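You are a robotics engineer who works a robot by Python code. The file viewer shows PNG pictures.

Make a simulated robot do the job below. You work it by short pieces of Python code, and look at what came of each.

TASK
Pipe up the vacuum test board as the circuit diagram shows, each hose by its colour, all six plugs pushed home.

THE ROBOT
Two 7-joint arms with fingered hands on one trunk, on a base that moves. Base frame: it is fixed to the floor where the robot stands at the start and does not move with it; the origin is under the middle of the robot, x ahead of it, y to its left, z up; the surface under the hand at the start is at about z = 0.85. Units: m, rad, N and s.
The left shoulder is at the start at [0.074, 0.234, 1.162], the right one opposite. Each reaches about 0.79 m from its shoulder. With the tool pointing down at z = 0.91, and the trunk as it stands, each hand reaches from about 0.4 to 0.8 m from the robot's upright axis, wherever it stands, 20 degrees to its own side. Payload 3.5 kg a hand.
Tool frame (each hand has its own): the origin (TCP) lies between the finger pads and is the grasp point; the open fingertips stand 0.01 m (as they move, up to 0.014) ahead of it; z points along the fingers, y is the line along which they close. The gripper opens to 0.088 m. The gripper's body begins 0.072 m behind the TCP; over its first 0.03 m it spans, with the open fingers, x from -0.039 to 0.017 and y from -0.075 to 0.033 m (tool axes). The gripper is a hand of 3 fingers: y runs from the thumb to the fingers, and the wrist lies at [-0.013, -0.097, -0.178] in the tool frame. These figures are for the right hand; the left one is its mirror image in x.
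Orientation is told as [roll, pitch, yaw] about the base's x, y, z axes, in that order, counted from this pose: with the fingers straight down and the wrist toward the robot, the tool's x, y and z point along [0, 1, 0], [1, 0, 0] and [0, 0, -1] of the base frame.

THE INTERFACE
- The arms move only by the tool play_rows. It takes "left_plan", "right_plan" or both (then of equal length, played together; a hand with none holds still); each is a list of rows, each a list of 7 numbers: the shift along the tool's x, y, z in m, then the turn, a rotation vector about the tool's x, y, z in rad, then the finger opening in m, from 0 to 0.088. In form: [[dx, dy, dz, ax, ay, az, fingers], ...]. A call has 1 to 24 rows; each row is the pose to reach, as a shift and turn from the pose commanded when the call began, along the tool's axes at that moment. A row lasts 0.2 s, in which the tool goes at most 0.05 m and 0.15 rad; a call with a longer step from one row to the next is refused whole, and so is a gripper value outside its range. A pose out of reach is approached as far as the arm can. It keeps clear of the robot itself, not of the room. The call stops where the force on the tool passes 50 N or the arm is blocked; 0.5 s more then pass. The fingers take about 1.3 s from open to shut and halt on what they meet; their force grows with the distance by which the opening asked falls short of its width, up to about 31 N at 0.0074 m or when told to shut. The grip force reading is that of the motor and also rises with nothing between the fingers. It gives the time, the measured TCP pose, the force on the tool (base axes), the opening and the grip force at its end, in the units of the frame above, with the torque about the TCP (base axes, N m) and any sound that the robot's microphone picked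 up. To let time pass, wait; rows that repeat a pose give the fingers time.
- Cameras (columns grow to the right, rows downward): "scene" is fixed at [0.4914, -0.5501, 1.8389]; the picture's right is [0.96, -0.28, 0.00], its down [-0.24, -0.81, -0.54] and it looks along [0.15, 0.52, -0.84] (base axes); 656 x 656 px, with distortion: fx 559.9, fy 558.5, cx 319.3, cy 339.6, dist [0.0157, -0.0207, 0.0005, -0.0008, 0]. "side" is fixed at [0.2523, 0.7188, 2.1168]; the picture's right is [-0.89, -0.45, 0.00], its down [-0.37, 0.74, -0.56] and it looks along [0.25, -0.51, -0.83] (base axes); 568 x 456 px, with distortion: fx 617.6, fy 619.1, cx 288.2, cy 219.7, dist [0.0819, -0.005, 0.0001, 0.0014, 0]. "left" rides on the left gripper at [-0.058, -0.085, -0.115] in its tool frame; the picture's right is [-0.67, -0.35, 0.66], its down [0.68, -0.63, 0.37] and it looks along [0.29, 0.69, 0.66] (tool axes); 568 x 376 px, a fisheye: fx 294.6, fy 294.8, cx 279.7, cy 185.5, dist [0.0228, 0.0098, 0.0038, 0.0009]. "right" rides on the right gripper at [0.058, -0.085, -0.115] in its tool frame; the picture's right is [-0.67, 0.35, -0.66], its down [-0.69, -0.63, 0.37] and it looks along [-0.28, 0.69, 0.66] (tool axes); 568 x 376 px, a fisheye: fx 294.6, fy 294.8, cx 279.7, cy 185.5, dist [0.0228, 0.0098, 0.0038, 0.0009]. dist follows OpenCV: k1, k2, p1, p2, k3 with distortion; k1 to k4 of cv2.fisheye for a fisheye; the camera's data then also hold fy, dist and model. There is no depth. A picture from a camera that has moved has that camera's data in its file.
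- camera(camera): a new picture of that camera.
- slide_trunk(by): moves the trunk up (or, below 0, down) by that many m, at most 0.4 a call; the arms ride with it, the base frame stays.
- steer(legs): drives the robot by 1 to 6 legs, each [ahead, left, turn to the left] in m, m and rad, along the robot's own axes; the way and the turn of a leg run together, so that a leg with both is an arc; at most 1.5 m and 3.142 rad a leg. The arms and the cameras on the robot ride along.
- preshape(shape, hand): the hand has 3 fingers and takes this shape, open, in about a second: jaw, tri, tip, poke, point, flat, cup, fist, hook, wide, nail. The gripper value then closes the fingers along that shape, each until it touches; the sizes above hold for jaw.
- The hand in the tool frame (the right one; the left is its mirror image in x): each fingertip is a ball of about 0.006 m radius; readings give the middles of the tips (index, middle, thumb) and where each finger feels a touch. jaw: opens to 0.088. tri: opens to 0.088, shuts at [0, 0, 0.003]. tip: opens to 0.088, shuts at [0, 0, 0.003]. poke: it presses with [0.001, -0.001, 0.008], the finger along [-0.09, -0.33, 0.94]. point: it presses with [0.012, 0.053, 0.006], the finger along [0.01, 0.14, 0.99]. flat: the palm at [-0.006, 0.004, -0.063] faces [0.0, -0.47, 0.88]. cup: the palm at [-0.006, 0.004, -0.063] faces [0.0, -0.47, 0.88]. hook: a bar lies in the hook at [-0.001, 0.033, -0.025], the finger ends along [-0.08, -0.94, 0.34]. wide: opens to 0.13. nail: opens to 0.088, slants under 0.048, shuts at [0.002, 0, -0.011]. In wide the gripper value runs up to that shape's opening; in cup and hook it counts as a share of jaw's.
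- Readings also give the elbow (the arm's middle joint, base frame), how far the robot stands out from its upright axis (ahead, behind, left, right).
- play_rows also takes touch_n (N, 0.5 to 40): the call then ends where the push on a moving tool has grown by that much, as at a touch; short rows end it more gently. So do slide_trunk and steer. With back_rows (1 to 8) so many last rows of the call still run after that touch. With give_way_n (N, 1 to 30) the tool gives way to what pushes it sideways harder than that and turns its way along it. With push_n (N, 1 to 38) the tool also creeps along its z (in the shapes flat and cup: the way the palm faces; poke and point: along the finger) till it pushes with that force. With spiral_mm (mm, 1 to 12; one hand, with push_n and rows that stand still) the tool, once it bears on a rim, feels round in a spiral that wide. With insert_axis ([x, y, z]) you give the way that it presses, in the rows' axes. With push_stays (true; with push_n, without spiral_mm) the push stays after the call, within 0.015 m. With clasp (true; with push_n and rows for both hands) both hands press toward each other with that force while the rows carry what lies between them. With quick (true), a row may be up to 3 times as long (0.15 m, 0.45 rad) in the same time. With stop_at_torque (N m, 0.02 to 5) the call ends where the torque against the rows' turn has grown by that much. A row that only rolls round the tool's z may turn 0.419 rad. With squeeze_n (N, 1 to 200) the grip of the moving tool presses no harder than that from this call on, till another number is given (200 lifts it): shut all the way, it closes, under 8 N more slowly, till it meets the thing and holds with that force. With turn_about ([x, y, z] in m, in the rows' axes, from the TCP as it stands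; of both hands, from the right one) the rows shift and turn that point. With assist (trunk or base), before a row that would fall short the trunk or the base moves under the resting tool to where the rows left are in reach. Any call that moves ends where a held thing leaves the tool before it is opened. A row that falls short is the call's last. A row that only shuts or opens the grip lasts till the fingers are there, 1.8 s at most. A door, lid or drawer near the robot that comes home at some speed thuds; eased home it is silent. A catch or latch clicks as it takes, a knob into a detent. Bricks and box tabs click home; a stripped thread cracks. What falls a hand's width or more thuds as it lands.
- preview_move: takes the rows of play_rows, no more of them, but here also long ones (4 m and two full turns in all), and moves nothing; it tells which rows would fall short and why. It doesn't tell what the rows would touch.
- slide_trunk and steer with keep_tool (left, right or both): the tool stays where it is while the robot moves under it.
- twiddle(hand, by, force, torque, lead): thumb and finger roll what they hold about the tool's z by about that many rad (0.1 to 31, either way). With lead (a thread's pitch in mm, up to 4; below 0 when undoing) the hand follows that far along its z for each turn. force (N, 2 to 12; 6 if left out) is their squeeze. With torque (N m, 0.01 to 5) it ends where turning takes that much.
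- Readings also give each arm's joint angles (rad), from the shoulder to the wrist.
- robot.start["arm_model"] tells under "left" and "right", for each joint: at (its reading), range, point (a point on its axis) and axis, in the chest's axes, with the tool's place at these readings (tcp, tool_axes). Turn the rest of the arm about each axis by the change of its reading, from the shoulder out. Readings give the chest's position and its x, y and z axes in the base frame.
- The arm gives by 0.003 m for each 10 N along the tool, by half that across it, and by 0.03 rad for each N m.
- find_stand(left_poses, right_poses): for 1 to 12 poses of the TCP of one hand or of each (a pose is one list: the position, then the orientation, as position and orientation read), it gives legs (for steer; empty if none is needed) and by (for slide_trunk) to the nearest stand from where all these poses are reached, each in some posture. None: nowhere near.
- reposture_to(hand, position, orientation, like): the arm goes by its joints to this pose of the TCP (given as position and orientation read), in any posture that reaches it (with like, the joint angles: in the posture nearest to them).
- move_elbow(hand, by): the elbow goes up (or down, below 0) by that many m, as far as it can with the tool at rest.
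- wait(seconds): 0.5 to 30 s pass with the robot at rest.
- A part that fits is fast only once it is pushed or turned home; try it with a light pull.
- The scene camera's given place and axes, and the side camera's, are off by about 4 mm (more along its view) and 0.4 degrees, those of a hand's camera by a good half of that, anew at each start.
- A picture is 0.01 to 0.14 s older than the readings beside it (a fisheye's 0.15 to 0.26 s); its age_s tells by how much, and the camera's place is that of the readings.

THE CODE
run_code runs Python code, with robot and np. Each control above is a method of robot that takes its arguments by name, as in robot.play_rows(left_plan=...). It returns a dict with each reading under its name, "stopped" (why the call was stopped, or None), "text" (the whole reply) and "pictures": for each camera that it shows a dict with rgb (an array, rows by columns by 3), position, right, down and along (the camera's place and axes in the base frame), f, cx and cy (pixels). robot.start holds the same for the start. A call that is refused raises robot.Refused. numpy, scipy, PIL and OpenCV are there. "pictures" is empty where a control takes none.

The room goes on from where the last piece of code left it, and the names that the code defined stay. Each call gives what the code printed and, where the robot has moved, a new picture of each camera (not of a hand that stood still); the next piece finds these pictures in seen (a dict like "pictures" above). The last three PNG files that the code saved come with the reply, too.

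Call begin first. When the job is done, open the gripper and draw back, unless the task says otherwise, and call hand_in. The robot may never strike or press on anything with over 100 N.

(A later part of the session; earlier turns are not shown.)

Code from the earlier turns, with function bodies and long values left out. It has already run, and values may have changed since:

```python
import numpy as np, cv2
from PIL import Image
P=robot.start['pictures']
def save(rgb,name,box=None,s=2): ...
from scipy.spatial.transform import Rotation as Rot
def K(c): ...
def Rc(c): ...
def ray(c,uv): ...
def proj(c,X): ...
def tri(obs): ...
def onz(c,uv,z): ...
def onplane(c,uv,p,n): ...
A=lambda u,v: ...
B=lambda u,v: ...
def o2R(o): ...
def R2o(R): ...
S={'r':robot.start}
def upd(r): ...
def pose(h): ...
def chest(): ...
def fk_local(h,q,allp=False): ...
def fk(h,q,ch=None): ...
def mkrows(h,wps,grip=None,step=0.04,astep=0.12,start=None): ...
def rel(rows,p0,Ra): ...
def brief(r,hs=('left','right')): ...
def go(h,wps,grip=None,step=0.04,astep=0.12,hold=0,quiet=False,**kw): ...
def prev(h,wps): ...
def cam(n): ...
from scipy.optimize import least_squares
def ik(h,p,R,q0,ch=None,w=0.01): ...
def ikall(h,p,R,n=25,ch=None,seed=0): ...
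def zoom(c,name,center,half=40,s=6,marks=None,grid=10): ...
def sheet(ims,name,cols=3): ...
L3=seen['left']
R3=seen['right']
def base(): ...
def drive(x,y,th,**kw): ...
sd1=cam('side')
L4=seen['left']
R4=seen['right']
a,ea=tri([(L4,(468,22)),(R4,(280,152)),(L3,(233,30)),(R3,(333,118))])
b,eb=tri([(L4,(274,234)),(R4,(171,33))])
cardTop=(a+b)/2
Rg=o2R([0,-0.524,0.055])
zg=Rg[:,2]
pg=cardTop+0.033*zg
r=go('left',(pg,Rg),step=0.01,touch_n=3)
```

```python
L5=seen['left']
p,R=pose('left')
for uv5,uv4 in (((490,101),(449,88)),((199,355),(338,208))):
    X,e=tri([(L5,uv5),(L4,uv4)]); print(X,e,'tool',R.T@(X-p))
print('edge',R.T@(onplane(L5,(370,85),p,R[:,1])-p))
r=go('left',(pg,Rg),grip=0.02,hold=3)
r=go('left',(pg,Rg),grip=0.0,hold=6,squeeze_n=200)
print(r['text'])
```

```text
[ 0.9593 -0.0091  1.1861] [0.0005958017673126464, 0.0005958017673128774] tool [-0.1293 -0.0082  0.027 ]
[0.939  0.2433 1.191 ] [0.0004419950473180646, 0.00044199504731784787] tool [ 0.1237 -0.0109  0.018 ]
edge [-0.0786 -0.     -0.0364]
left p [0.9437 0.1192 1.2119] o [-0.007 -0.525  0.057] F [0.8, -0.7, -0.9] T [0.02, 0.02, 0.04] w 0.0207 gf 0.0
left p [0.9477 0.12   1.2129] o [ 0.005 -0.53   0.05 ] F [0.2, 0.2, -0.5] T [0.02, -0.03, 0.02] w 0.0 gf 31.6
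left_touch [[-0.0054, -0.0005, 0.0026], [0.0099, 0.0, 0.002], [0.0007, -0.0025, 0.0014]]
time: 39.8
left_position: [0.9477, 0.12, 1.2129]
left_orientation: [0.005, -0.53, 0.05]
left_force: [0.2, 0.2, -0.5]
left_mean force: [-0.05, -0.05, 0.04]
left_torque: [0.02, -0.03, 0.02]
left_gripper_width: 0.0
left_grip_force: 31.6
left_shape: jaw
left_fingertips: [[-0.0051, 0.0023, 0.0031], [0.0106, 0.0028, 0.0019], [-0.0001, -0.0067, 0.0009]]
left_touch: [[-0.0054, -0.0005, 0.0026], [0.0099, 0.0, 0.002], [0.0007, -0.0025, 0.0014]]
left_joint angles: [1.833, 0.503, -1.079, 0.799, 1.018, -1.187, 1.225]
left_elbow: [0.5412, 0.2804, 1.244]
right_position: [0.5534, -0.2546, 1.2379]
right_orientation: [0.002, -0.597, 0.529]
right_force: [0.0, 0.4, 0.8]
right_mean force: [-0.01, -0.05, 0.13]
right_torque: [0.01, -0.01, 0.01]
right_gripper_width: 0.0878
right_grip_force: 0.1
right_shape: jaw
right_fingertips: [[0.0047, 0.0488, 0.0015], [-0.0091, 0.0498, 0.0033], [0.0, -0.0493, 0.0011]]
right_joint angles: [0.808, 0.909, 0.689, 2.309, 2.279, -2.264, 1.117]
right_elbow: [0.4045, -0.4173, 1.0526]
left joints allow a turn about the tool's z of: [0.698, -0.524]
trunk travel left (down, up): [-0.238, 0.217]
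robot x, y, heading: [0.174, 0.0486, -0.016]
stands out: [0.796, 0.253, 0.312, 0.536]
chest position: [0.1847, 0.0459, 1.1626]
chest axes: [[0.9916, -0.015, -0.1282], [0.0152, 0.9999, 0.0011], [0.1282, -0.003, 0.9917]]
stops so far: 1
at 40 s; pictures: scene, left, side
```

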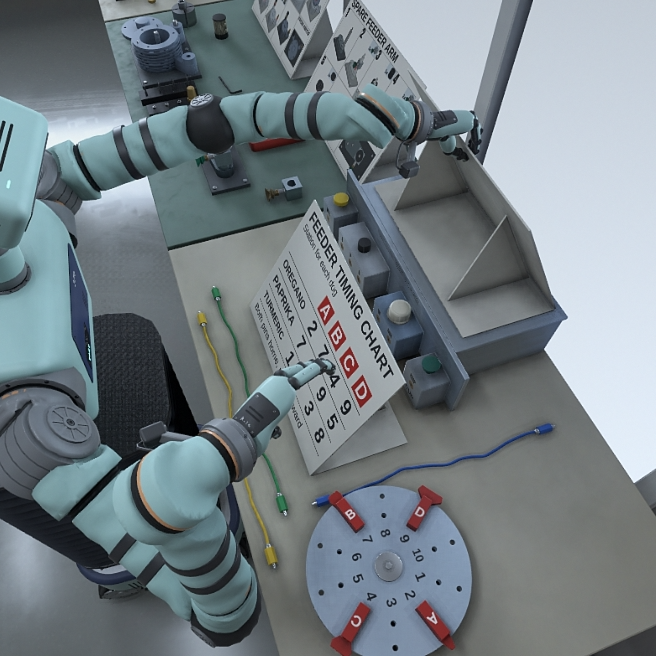

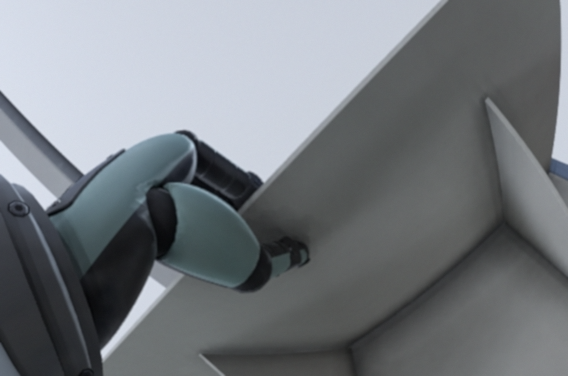

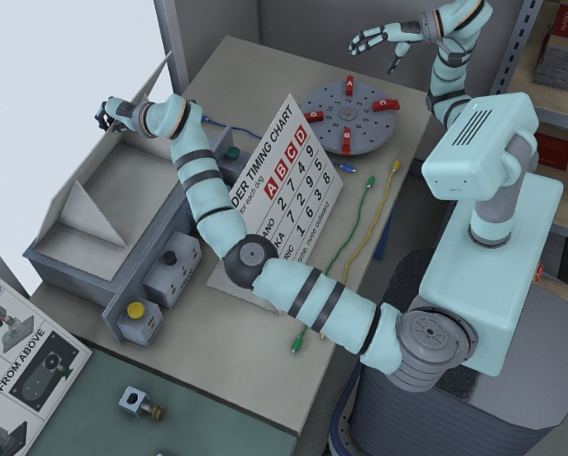

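```python
def mv(h,d=(0,0,0),rv=(0,0,0),about=None,**kw):
    p,R=pose(h); Q=Rot.from_rotvec(rv).as_matrix()
    if about is None: return go(h,(p+np.array(d,float),Q@R),**kw)
    about=np.array(about,float); n=max(2,int(np.linalg.norm(rv)/0.05))
    wps=[]
    for i in range(1,n+1):
        s=i/n; Qi=Rot.from_rotvec(np.array(rv)*s).as_matrix(); wps.append((about+Qi@(p-about)+np.array(d)*s,Qi@R))
    return go(h,wps,**kw)
def wait(s=0.5,hs=('left','right')):
    r=upd(robot.wait(seconds=s))
    for h in hs: print(h,'meanF',r.get(h+'_mean force',r[h+'_force']),'T',r[h+'_torque'],'w',r[h+'_gripper_width'],'touch',r.get(h+'_touch'))
    return r
CARDGRASP=pose('left'); L6=seen['left']
r=mv('left',[-0.004,0,0.02],step=0.004,touch_n=8)
r=wait(1,('left',))
```

```text
left p [0.9439 0.1196 1.2328] o [ 0.005 -0.529  0.052] F [0.5, -0.6, -2.3] T [-0.04, 0.04, 0.01] w 0.0 gf 31.0
left_touch [[-0.0046, -0.0001, 0.0018], [0.0096, 0.0001, 0.002], [0.0, -0.0023, 0.0024]]
left meanF [-0.22, 0.07, -2.6] T [-0.01, 0.04, 0.01] w 0.0 touch [[-0.0054, -0.0004, 0.0017], [0.0099, 0.0004, 0.0022], [-0.0003, -0.0029, 0.0029]]
at 43 s; pictures: scene, left, side
```

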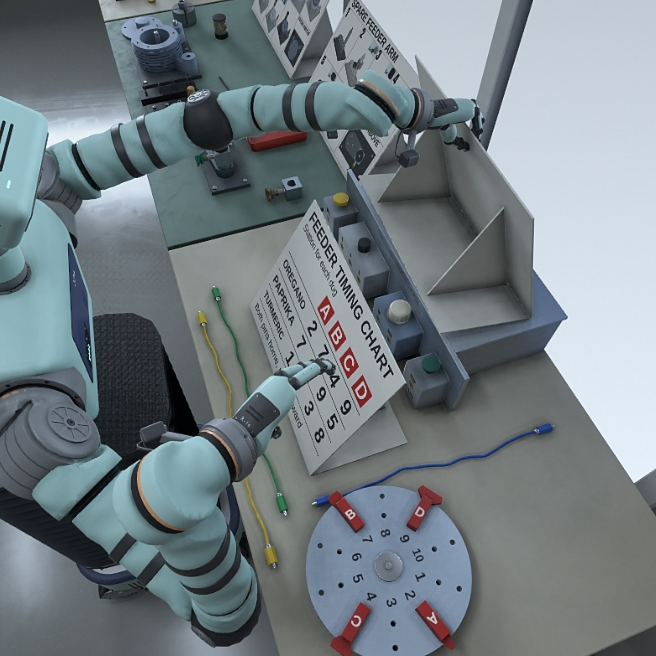

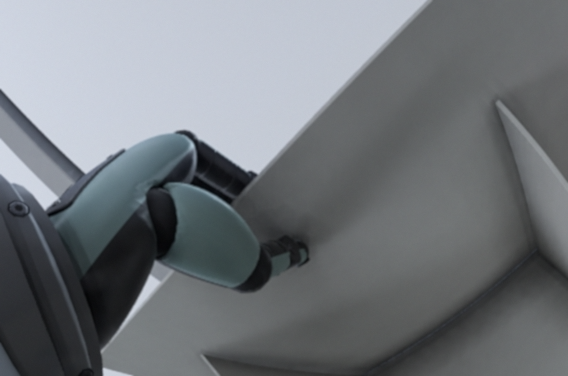

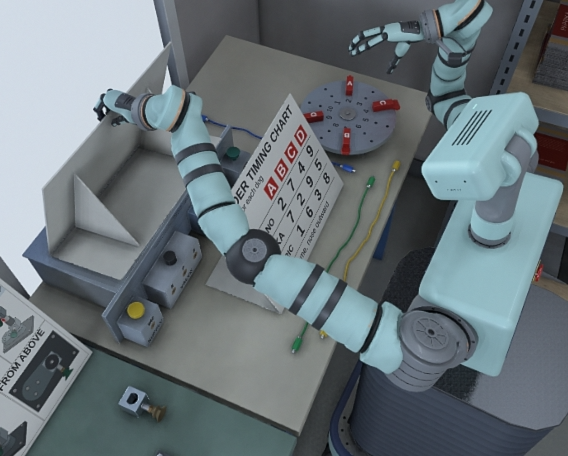

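```python
def ok(r):
    assert not r['stopped'], r['stopped']
    return r
ok(mv('left',[-0.01,0,0.03],step=0.01,quiet=True))
ok(mv('left',[-0.05,0,0.03],step=0.015))
r=ok(upd(robot.slide_trunk(by=0.11))); brief(r); print(r['right_elbow'],r['left_elbow'],r['stands out'])
ok(go('left',([0.81,0.12,1.42],Rg),step=0.015))
prev('left',([0.81,0.12,1.42],o2R([0,-0.524,-0.9])))
```

```text
left p [0.8818 0.1196 1.2916] o [ 0.005 -0.529  0.052] F [-0.2, -0.2, -2.8] T [0.01, 0.0, 0.0] w 0.0002 gf 30.9
left_touch [[-0.0046, 0.0003, 0.0025], [0.0087, 0.0013, 0.0019], [0.0003, -0.0031, 0.0021]]
left p [0.8844 0.1189 1.4017] o [ 0.005 -0.527  0.052] F [0.1, -0.4, -2.4] T [-0.01, -0.01, 0.0] w 0.0 gf 31.1
right p [ 0.5554 -0.2534  1.3486] o [ 0.005 -0.593  0.525] F [-0.1, 0.2, -0.2] T [0.0, 0.0, 0.0] w 0.0878 gf 0.0
left_touch [[-0.005, 0.0, 0.0015], [0.0087, 0.0005, 0.0019], [-0.0001, -0.0035, 0.0022]]
[0.238, -0.4924, 1.2536] [0.5152, 0.2664, 1.3511] [0.733, 0.253, 0.303, 0.611]
left p [0.8082 0.1221 1.4208] o [ 0.003 -0.53   0.05 ] F [1.1, 0.5, -3.2] T [-0.04, 0.03, -0.02] w 0.0 gf 31.4
left_touch [[-0.0057, -0.0007, 0.0018], [0.0105, 0.0001, 0.0019], [-0.0005, -0.0033, 0.002]]
every row is in reach
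left fingertips at the last pose, as now bent (base frame): [[0.809, 0.112, 1.42], [0.821, 0.121, 1.419], [0.808, 0.122, 1.417]]
at 49 s; pictures: scene, right, left, side
```

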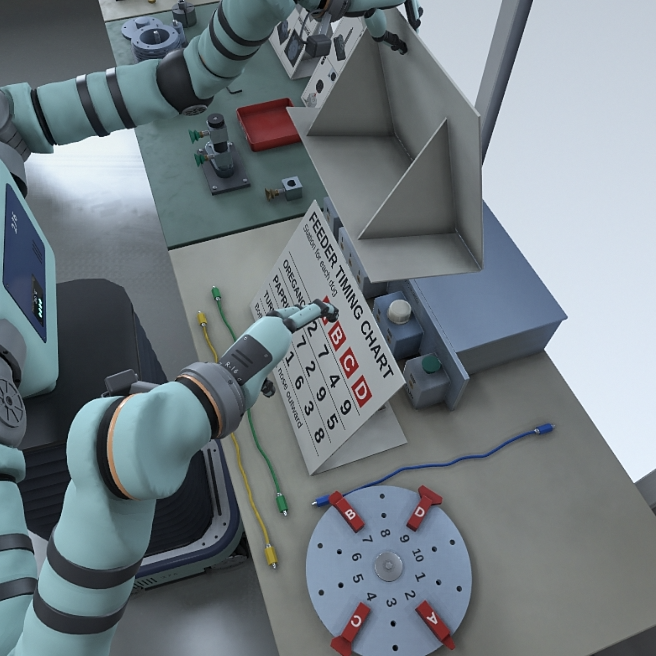

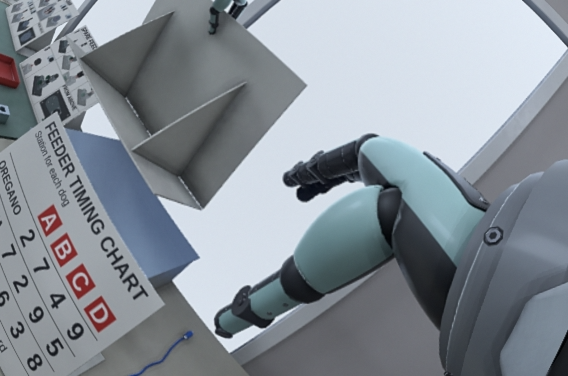

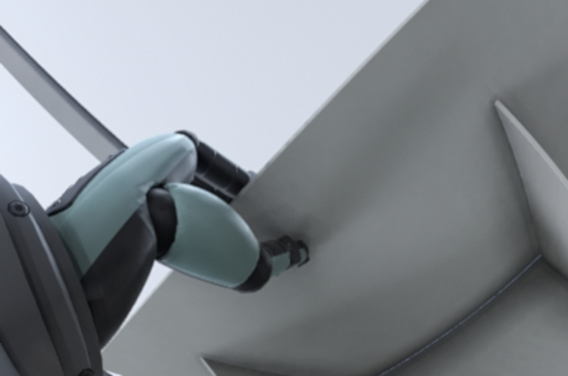

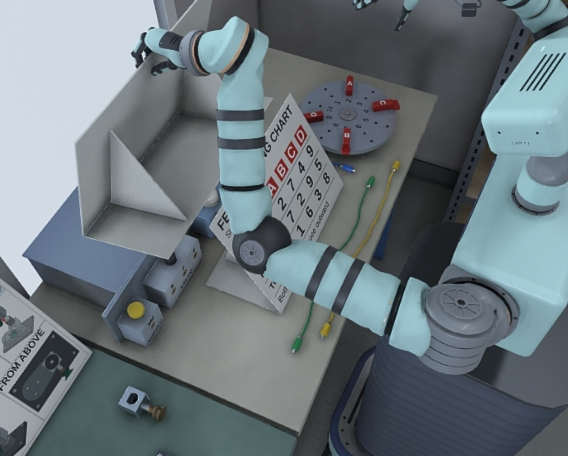

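```python
ok(go('left',([0.81,0.12,1.42],o2R([0,-0.524,-0.95])),astep=0.05))
wait(1,('left',))
c=cam('scene'); DIAG=c; save(c['rgb'],'a.png',(230,0,560,330),3.5)
print(S['r']['right_elbow'],S['r']['stands out'])
```

```text
left p [0.8105 0.117  1.4206] o [-0.01  -0.524 -0.939] F [-0.4, -0.7, -3.2] T [0.02, 0.04, 0.03] w 0.0 gf 31.3
left_touch [[-0.0047, 0.0002, 0.0017], [0.0094, 0.0, 0.0014], [0.0, -0.0027, 0.0014]]
left meanF [0.22, -0.02, -2.66] T [0.04, 0.0, -0.01] w 0.0 touch [[-0.0049, -0.0001, 0.0023], [0.0078, 0.0004, 0.0021], [-0.0002, -0.0035, 0.0023]]
[0.2345, -0.4924, 1.2537] [0.665, 0.253, 0.334, 0.61]
at 54 s; pictures: scene, left, side, a.png
```

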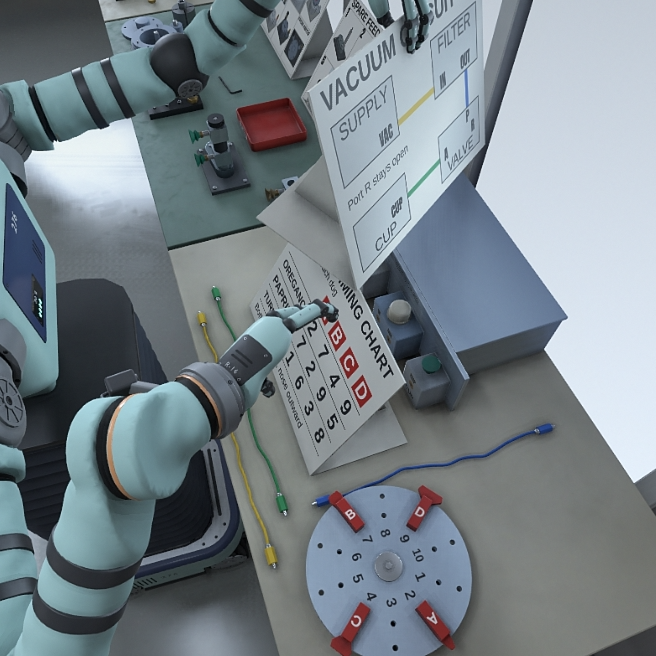

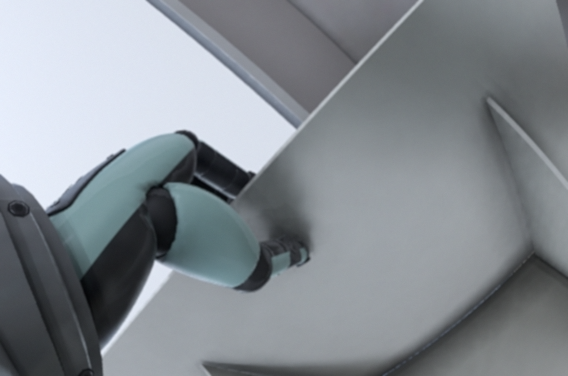

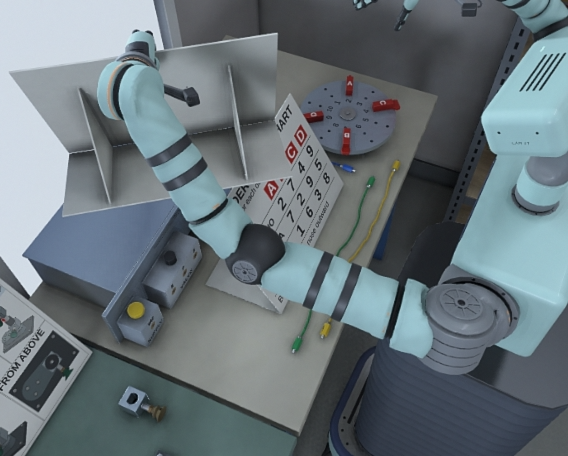

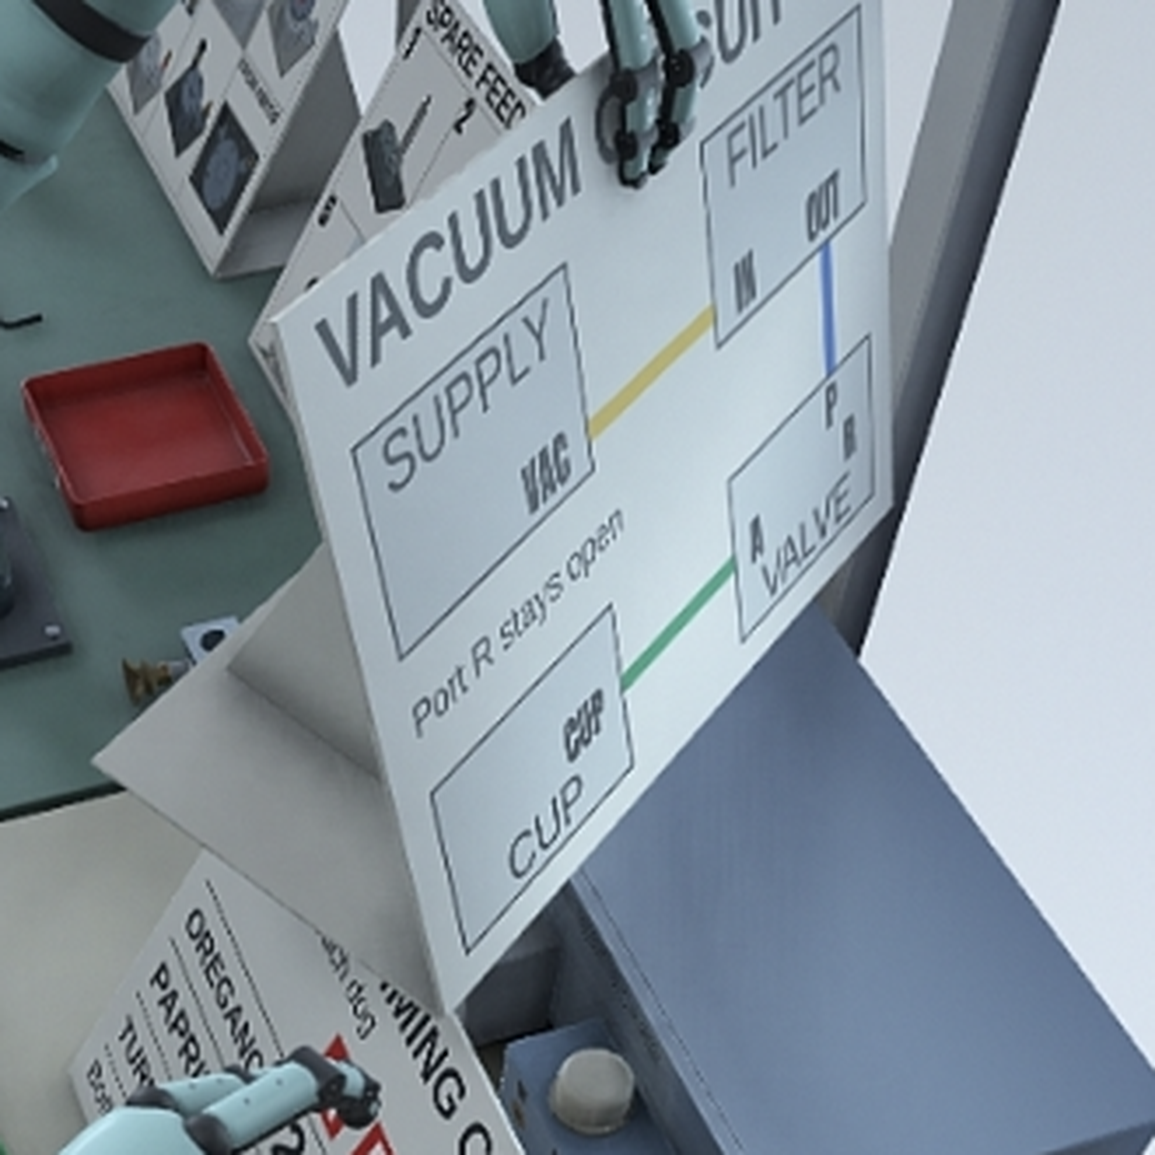

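```python
ok(go('left',([0.81,0.12,1.42],Rg),astep=0.05))
ok(go('left',([0.88,0.12,1.405],Rg),step=0.015))
r=ok(upd(robot.slide_trunk(by=-0.11))); brief(r); print(r['right_elbow'],r['left_elbow'],r['stands out'])
ok(go('left',([0.945,0.12,1.265],Rg),step=0.01))
wait(1,('left',))
s1=cam('scene');s2=cam('side');R5=cam('right')
save(s1['rgb'],'a.png',(330,20,600,400),3); save(s2['rgb'],'b.png',(0,20,260,320),3.5); save(R5['rgb'],'c.png',(60,0,360,300),3)
```

```text
left p [0.8103 0.1211 1.4188] o [ 0.    -0.521  0.059] F [0.7, 0.3, -2.9] T [0.0, 0.0, 0.02] w 0.0 gf 31.1
left_touch [[-0.0052, 0.0, 0.0017], [0.0081, -0.0005, 0.0015], [0.0007, -0.0027, 0.0012]]
left p [0.8798 0.1186 1.4065] o [-0.002 -0.523  0.051] F [0.6, 0.3, -3.4] T [0.01, 0.03, -0.01] w 0.0 gf 30.5
left_touch [[-0.0042, 0.0003, 0.002], [0.008, 0.0003, 0.0007], [0.0001, -0.0036, 0.0022]]
left p [0.8793 0.12   1.2969] o [ 0.001 -0.521  0.049] F [0.2, -0.4, -2.5] T [0.03, 0.02, 0.0] w 0.0 gf 30.6
right p [ 0.5521 -0.2545  1.2391] o [ 0.002 -0.596  0.525] F [0.1, -0.4, -0.3] T [0.01, 0.02, -0.02] w 0.0878 gf 0.1
left_touch [[-0.0049, 0.0002, 0.0019], [0.0083, -0.0008, 0.0008], [0.0004, -0.0028, 0.0017]]
[0.2276, -0.4935, 1.1533] [0.5422, 0.229, 1.1918] [0.727, 0.253, 0.305, 0.611]
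left p [0.9462 0.1209 1.2642] o [ 0.    -0.526  0.051] F [-1.0, -0.2, -2.8] T [0.02, 0.1, 0.03] w 0.0 gf 31.3
left_touch [[-0.0047, 0.0003, 0.002], [0.0084, -0.0005, 0.0011], [-0.001, -0.0024, 0.0024]]
left meanF [-0.11, 0.05, -2.54] T [0.02, 0.05, -0.01] w 0.0 touch [[-0.0054, -0.0011, 0.0018], [0.0079, 0.0001, 0.0014], [0.0002, -0.0032, 0.002]]
at 65 s; pictures: scene, right, left, side, a.png, b.png, c.png
```

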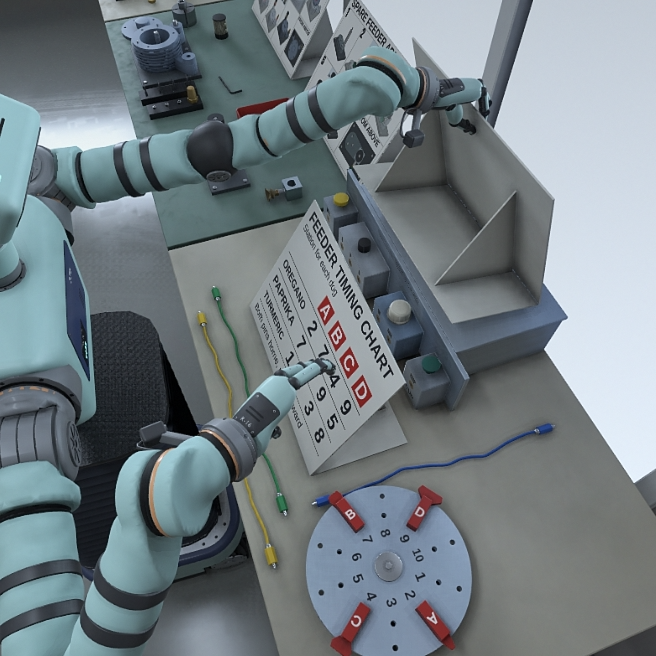

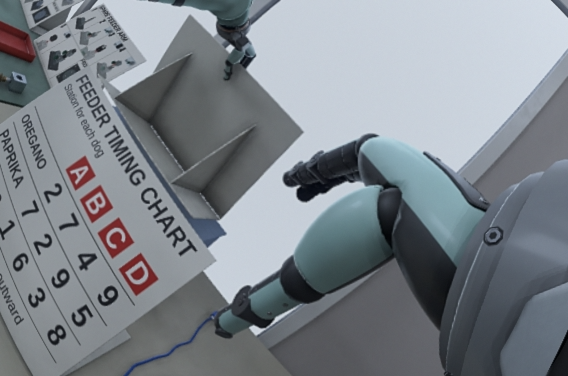

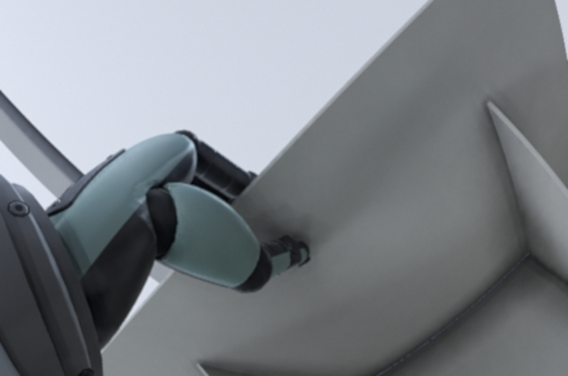

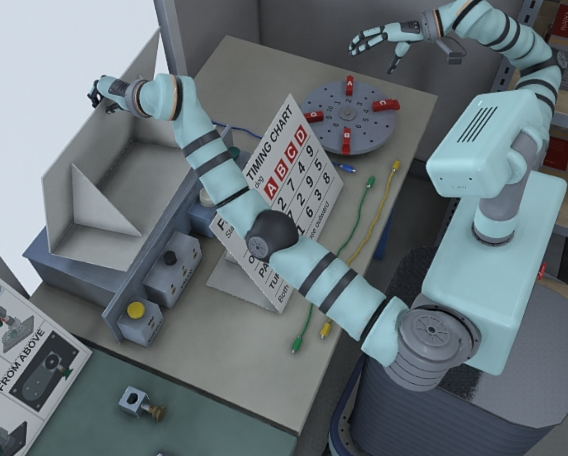

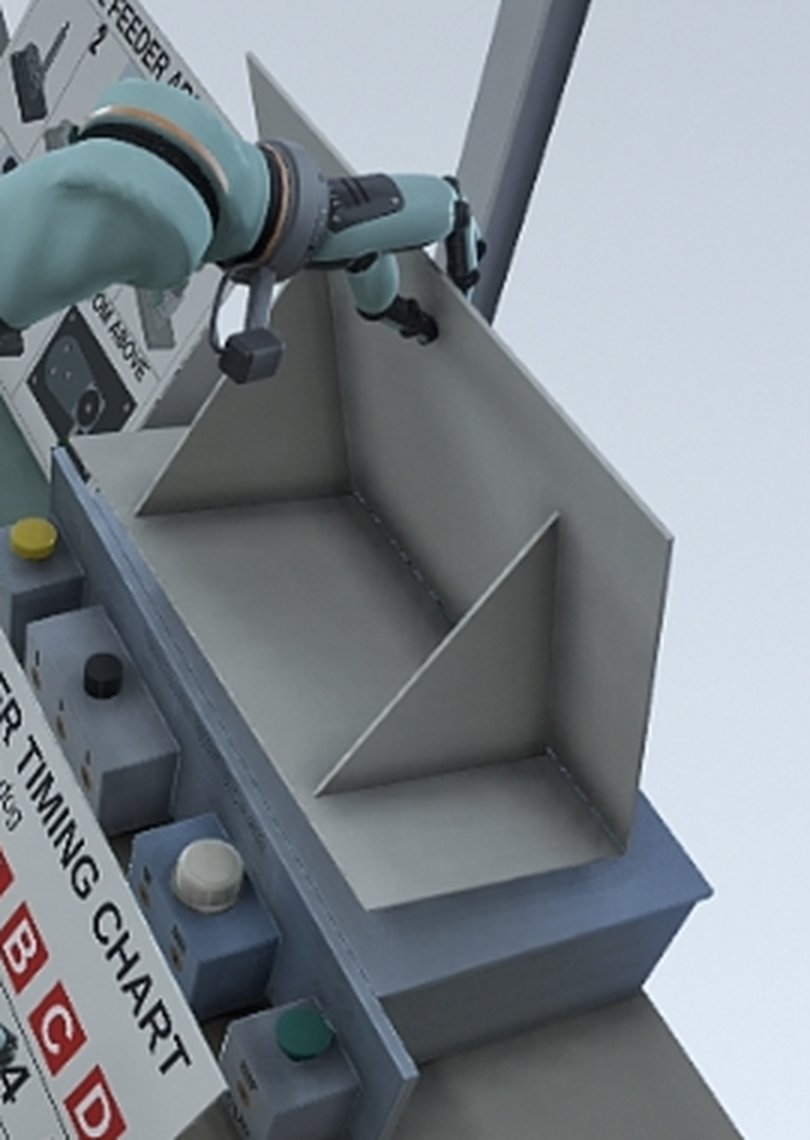

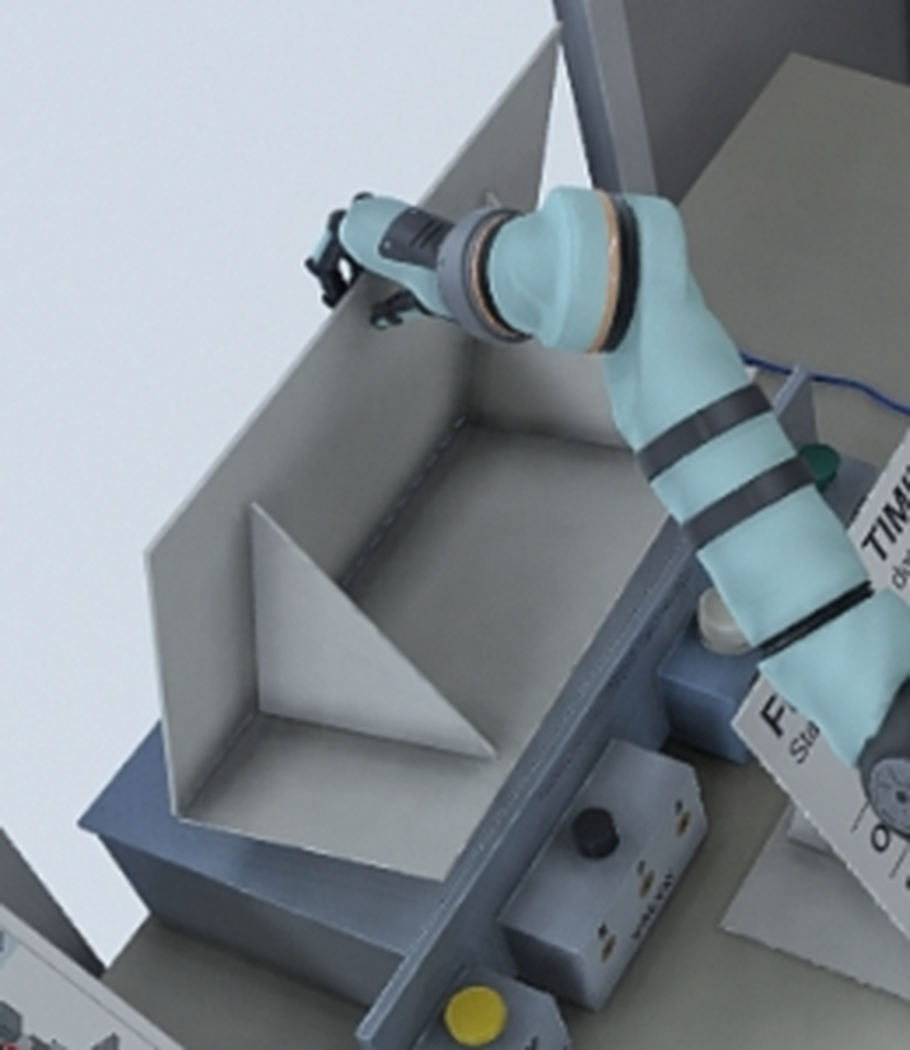

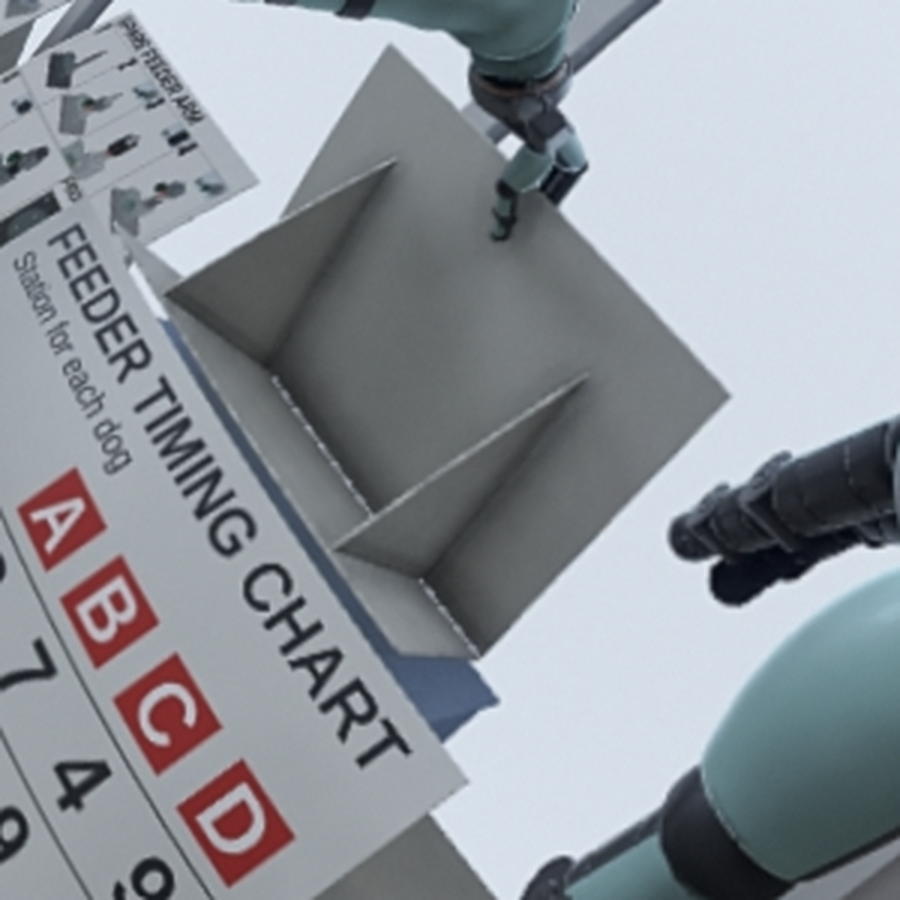

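```python
def cr(box,s): return lambda u,v:(box[0]+(u+.5)/s-.5,box[1]+(v+.5)/s-.5)
def cardmodel(w):
    return {'TR':[0.15,-w/2,0.26],'TL':[0.15,w/2,0.26],'BR':[0,-w/2,0.002],'BL':[0,w/2,0.002],'FR':[0.192,-w/2,0.002],'FL':[0.192,w/2,0.002]}
def fitpose(model,obs,x0):
    def f(x):
        R=Rot.from_rotvec(x[3:]).as_matrix()
        return np.concatenate([proj(c,R@np.array(model[k])+x[:3])-np.array(uv) for c,k,uv in obs])
    s=least_squares(f,x0); return s.x[:3],Rot.from_rotvec(s.x[3:]).as_matrix(),np.sqrt(np.mean(s.fun**2))
# card faces away: its model L is world right
M=cardmodel(0.42)
sc0,sd0=P['scene'],P['side']
o0=[(sc0,'TL',A(809,378)),(sd0,'TL',B(449,83)),(sc0,'TR',A(545,28)),(sd0,'TR',B(140,468)),(sc0,'FL',A(667,611)),(sd0,'FL',B(532,316)),(sc0,'FR',A(470,277)),(sd0,'FR',B(291,680)),(sc0,'BL',A(868,547)),(sd0,'BR',B(90,597))]
t0,Rm0,e=fitpose(M,o0,[1.08,0.12,0.98,0,0,-3.09]); print(t0,Rot.from_matrix(Rm0).as_euler('xyz'),e)
a_=cr((330,20),3);b_=cr((0,20),3.5)
o1=[(s1,'TL',a_(671,538)),(s2,'TL',b_(558,26)),(s1,'TR',a_(248,52)),(s2,'TR',b_(146,553)),(s1,'FL',a_(369,910)),(s1,'FR',a_(72,436)),(s2,'FR',b_(443,880)),(s1,'BL',a_(628,853)),(s2,'BR',b_(175,817))]
t1,Rm1,e=fitpose(M,o1,[1.08,0.12,0.98,0,0,-3.09]); print(t1,Rot.from_matrix(Rm1).as_euler('xyz'),e)
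p,R=pose('left'); pl=Rm1.T@(p-t1); print('tcp in card',pl,'orig',Rm0.T@(CARDGRASP[0]-t0),'target',Rm0@pl+t0)
```

```text
[1.0722 0.125  0.9774] [ 0.0039 -0.0084 -3.077 ] 2.1828519199328316
[1.0221 0.1279 1.0103] [-0.0062 -0.228  -3.033 ] 2.2910003259647627
tcp in card [ 0.1304 -0.0035  0.2306] orig [ 0.1265 -0.0021  0.2345] target [0.9437 0.1211 1.209 ]
at 65 s; pictures: none, as the robot has not moved
```

```python
ok(go('left',([0.95,0.12,1.26],o2R([0,-0.80,0.015])),astep=0.04))
wait(1,('left',))
s1=cam('scene');s2=cam('side')
save(s1['rgb'],'a.png',(330,20,600,400),3); save(s2['rgb'],'b.png',(0,20,260,320),3.5)
print(S['r']['left_elbow'],S['r']['left_joint angles'])
```

```text
left p [0.9497 0.1181 1.2589] o [-0.001 -0.802  0.02 ] F [-0.3, 1.2, -3.2] T [0.0, 0.09, 0.03] w 0.0 gf 30.9
left_touch [[-0.0043, -0.0003, 0.002], [0.008, 0.0003, 0.0016], [0.0, -0.0034, 0.0025]]
left meanF [0.03, -0.04, -2.82] T [0.04, 0.1, 0.01] w 0.0 touch [[-0.0047, -0.0005, 0.0025], [0.0086, 0.0003, 0.002], [-0.0003, -0.003, 0.002]]
[0.5442, 0.2496, 1.1559] [1.536, 0.25, -0.225, 0.983, 0.211, -1.15, 0.901]
at 68 s; pictures: scene, left, side, a.png, b.png
```

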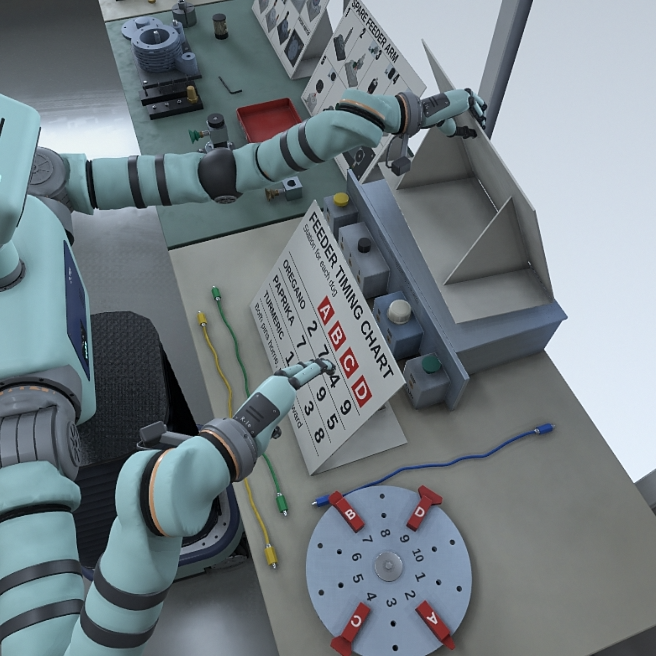

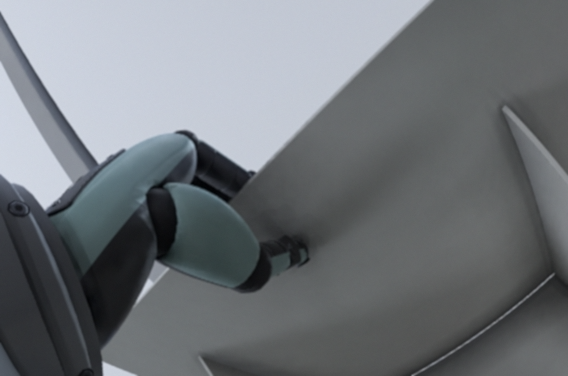

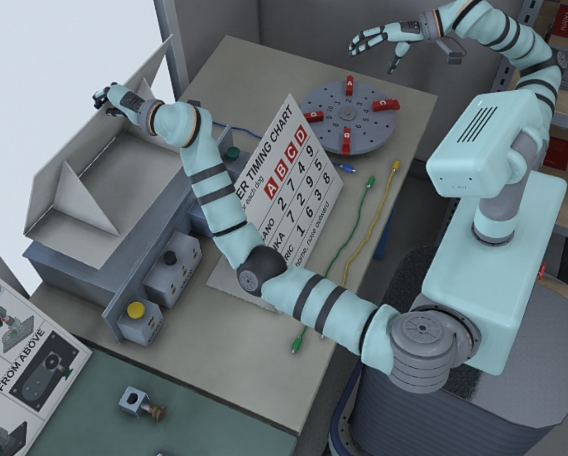

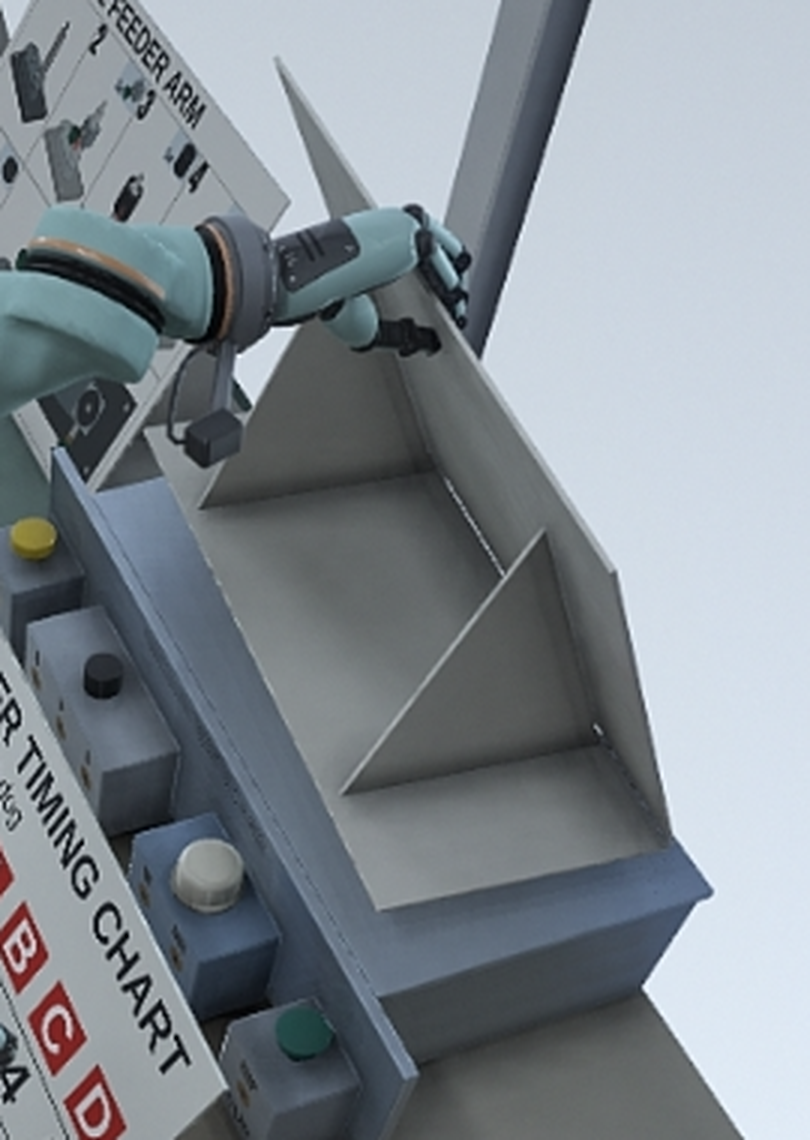

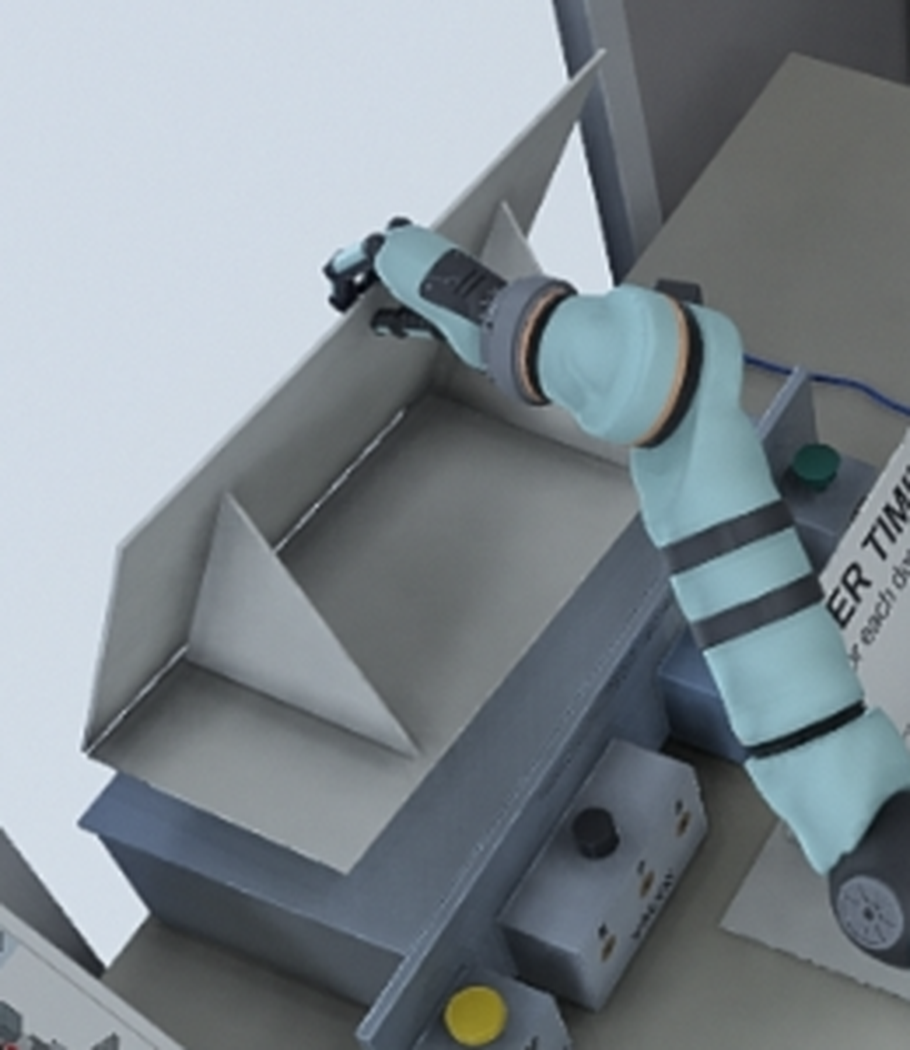

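```python
o1=[(s1,'TL',a_(614,571)),(s2,'TL',b_(603,50)),(s1,'TR',a_(277,57)),(s2,'TR',b_(120,548)),(s1,'FL',a_(381,910)),(s1,'FR',a_(145,428)),(s2,'FR',b_(346,873)),(s1,'BL',a_(670,845)),(s2,'BR',b_(84,752))]
t1,Rm1,e=fitpose(M,o1,[1.08,0.12,0.98,0,0,-3.09]); print(t1,Rot.from_matrix(Rm1).as_euler('xyz'),e)
p,R=pose('left'); pl=Rm1.T@(p-t1); tgt=Rm0@pl+t0; print('tcp in card',pl,'target',tgt)
Rt=Rm0@Rm1.T@R; print(R2o(Rt))
```

```text
[1.0665 0.1204 1.022 ] [-0.0181 -0.0556 -3.139 ] 2.182186725925953
tcp in card [ 0.1299 -0.002   0.2304] target [0.9443 0.1196 1.2088]
[-0.0356 -0.8485  0.1081]
at 68 s; pictures: none, as the robot has not moved
```

```python
Rt=o2R([-0.03,-0.85,0.10])
ok(go('left',(tgt+[0,0,0.02],Rt),step=0.008,astep=0.03))
wait(0.5,('left',))
r=go('left',(tgt+[0,0,-0.003],Rt),step=0.002,touch_n=3.0)
wait(0.7,('left',))
```

```text
left p [0.9428 0.1213 1.2304] o [-0.03  -0.851  0.101] F [1.2, -0.3, -3.4] T [0.03, 0.12, 0.01] w 0.0 gf 31.2
left_touch [[-0.0055, 0.0004, 0.0018], [0.0088, -0.0004, 0.0017], [0.0005, -0.0027, 0.0021]]
left meanF [0.1, -0.01, -2.88] T [0.0, 0.14, 0.0] w 0.0 touch [[-0.0052, -0.0001, 0.0015], [0.0095, 0.0002, 0.0019], [0.0, -0.0027, 0.0024]]
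left p [0.9424 0.1179 1.2112] o [-0.03  -0.851  0.099] F [-0.2, -0.2, -0.1] T [-0.02, 0.09, -0.01] w 0.0 gf 31.2
STOPPED: stopped in row 12 (left hand): the force on the tool changed by as much as was asked; the commanded pose now lies on the row's line, as far along as the tool got
left_touch [[-0.0056, 0.0001, 0.0017], [0.01, 0.001, 0.0015], [0.0001, -0.0037, 0.0016]]
left meanF [-0.16, -0.26, -0.19] T [0.0, 0.09, -0.01] w 0.0 touch [[-0.0047, 0.0002, 0.0021], [0.0105, -0.0001, 0.0022], [-0.0007, -0.003, 0.0022]]
at 73 s; pictures: scene, left, side
```

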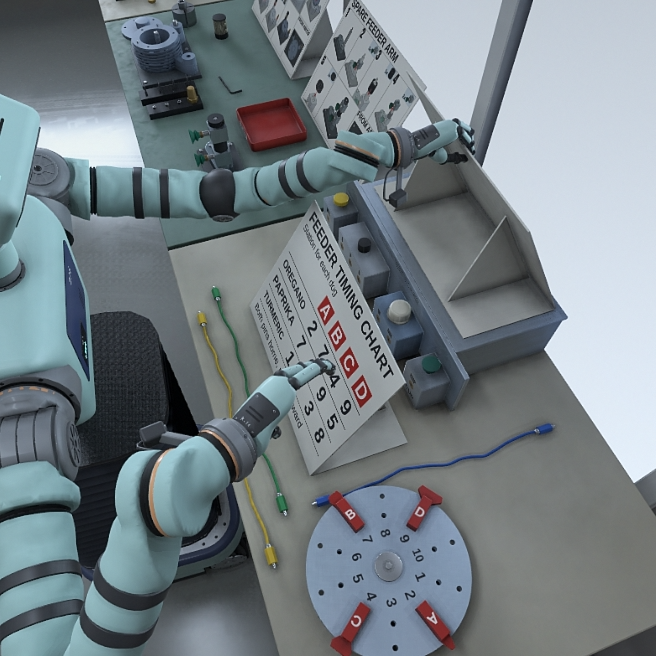

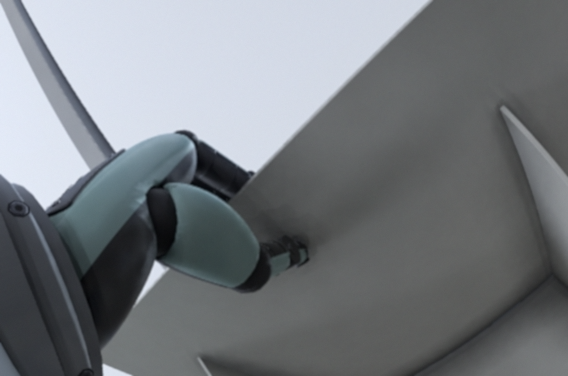

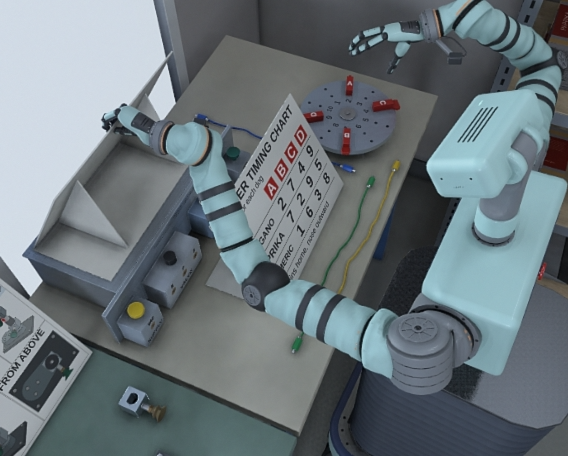

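```python
ok(mv('left',grip=0.015,hold=3,quiet=True))
ok(mv('left',grip=0.06,hold=4))
p,R=pose('left')
ok(go('left',(p-0.075*zg,R),step=0.012))
ok(go('left',([0.74,0.2,1.33],o2R([0,-0.5,0.0])),step=0.03))
print(S['r']['left_elbow'],S['r']['left_joint angles'])
s1=cam('scene')
sheet([Image.fromarray(sc0['rgb']).crop((330,50,600,400)).resize((675,875)),Image.fromarray(s1['rgb']).crop((330,50,600,400)).resize((675,875))],'a.png')
```

```text
left p [0.945  0.1199 1.2119] o [-0.028 -0.85   0.098] F [-0.1, 0.6, 1.5] T [0.03, 0.01, 0.02] w 0.0603 gf 0.0
left p [0.9064 0.1176 1.2734] o [-0.028 -0.85   0.098] F [0.0, 0.0, 1.3] T [0.03, -0.02, 0.03] w 0.0608 gf 0.0
left p [0.7407 0.1971 1.3317] o [ 0.006 -0.505  0.001] F [0.0, 0.1, -1.0] T [0.01, -0.03, -0.02] w 0.0608 gf 0.1
[0.543, 0.2419, 1.157] [1.548, 0.185, 0.183, 1.749, 1.038, -2.684, 1.237]
at 81 s; pictures: scene, left, side, a.png
```

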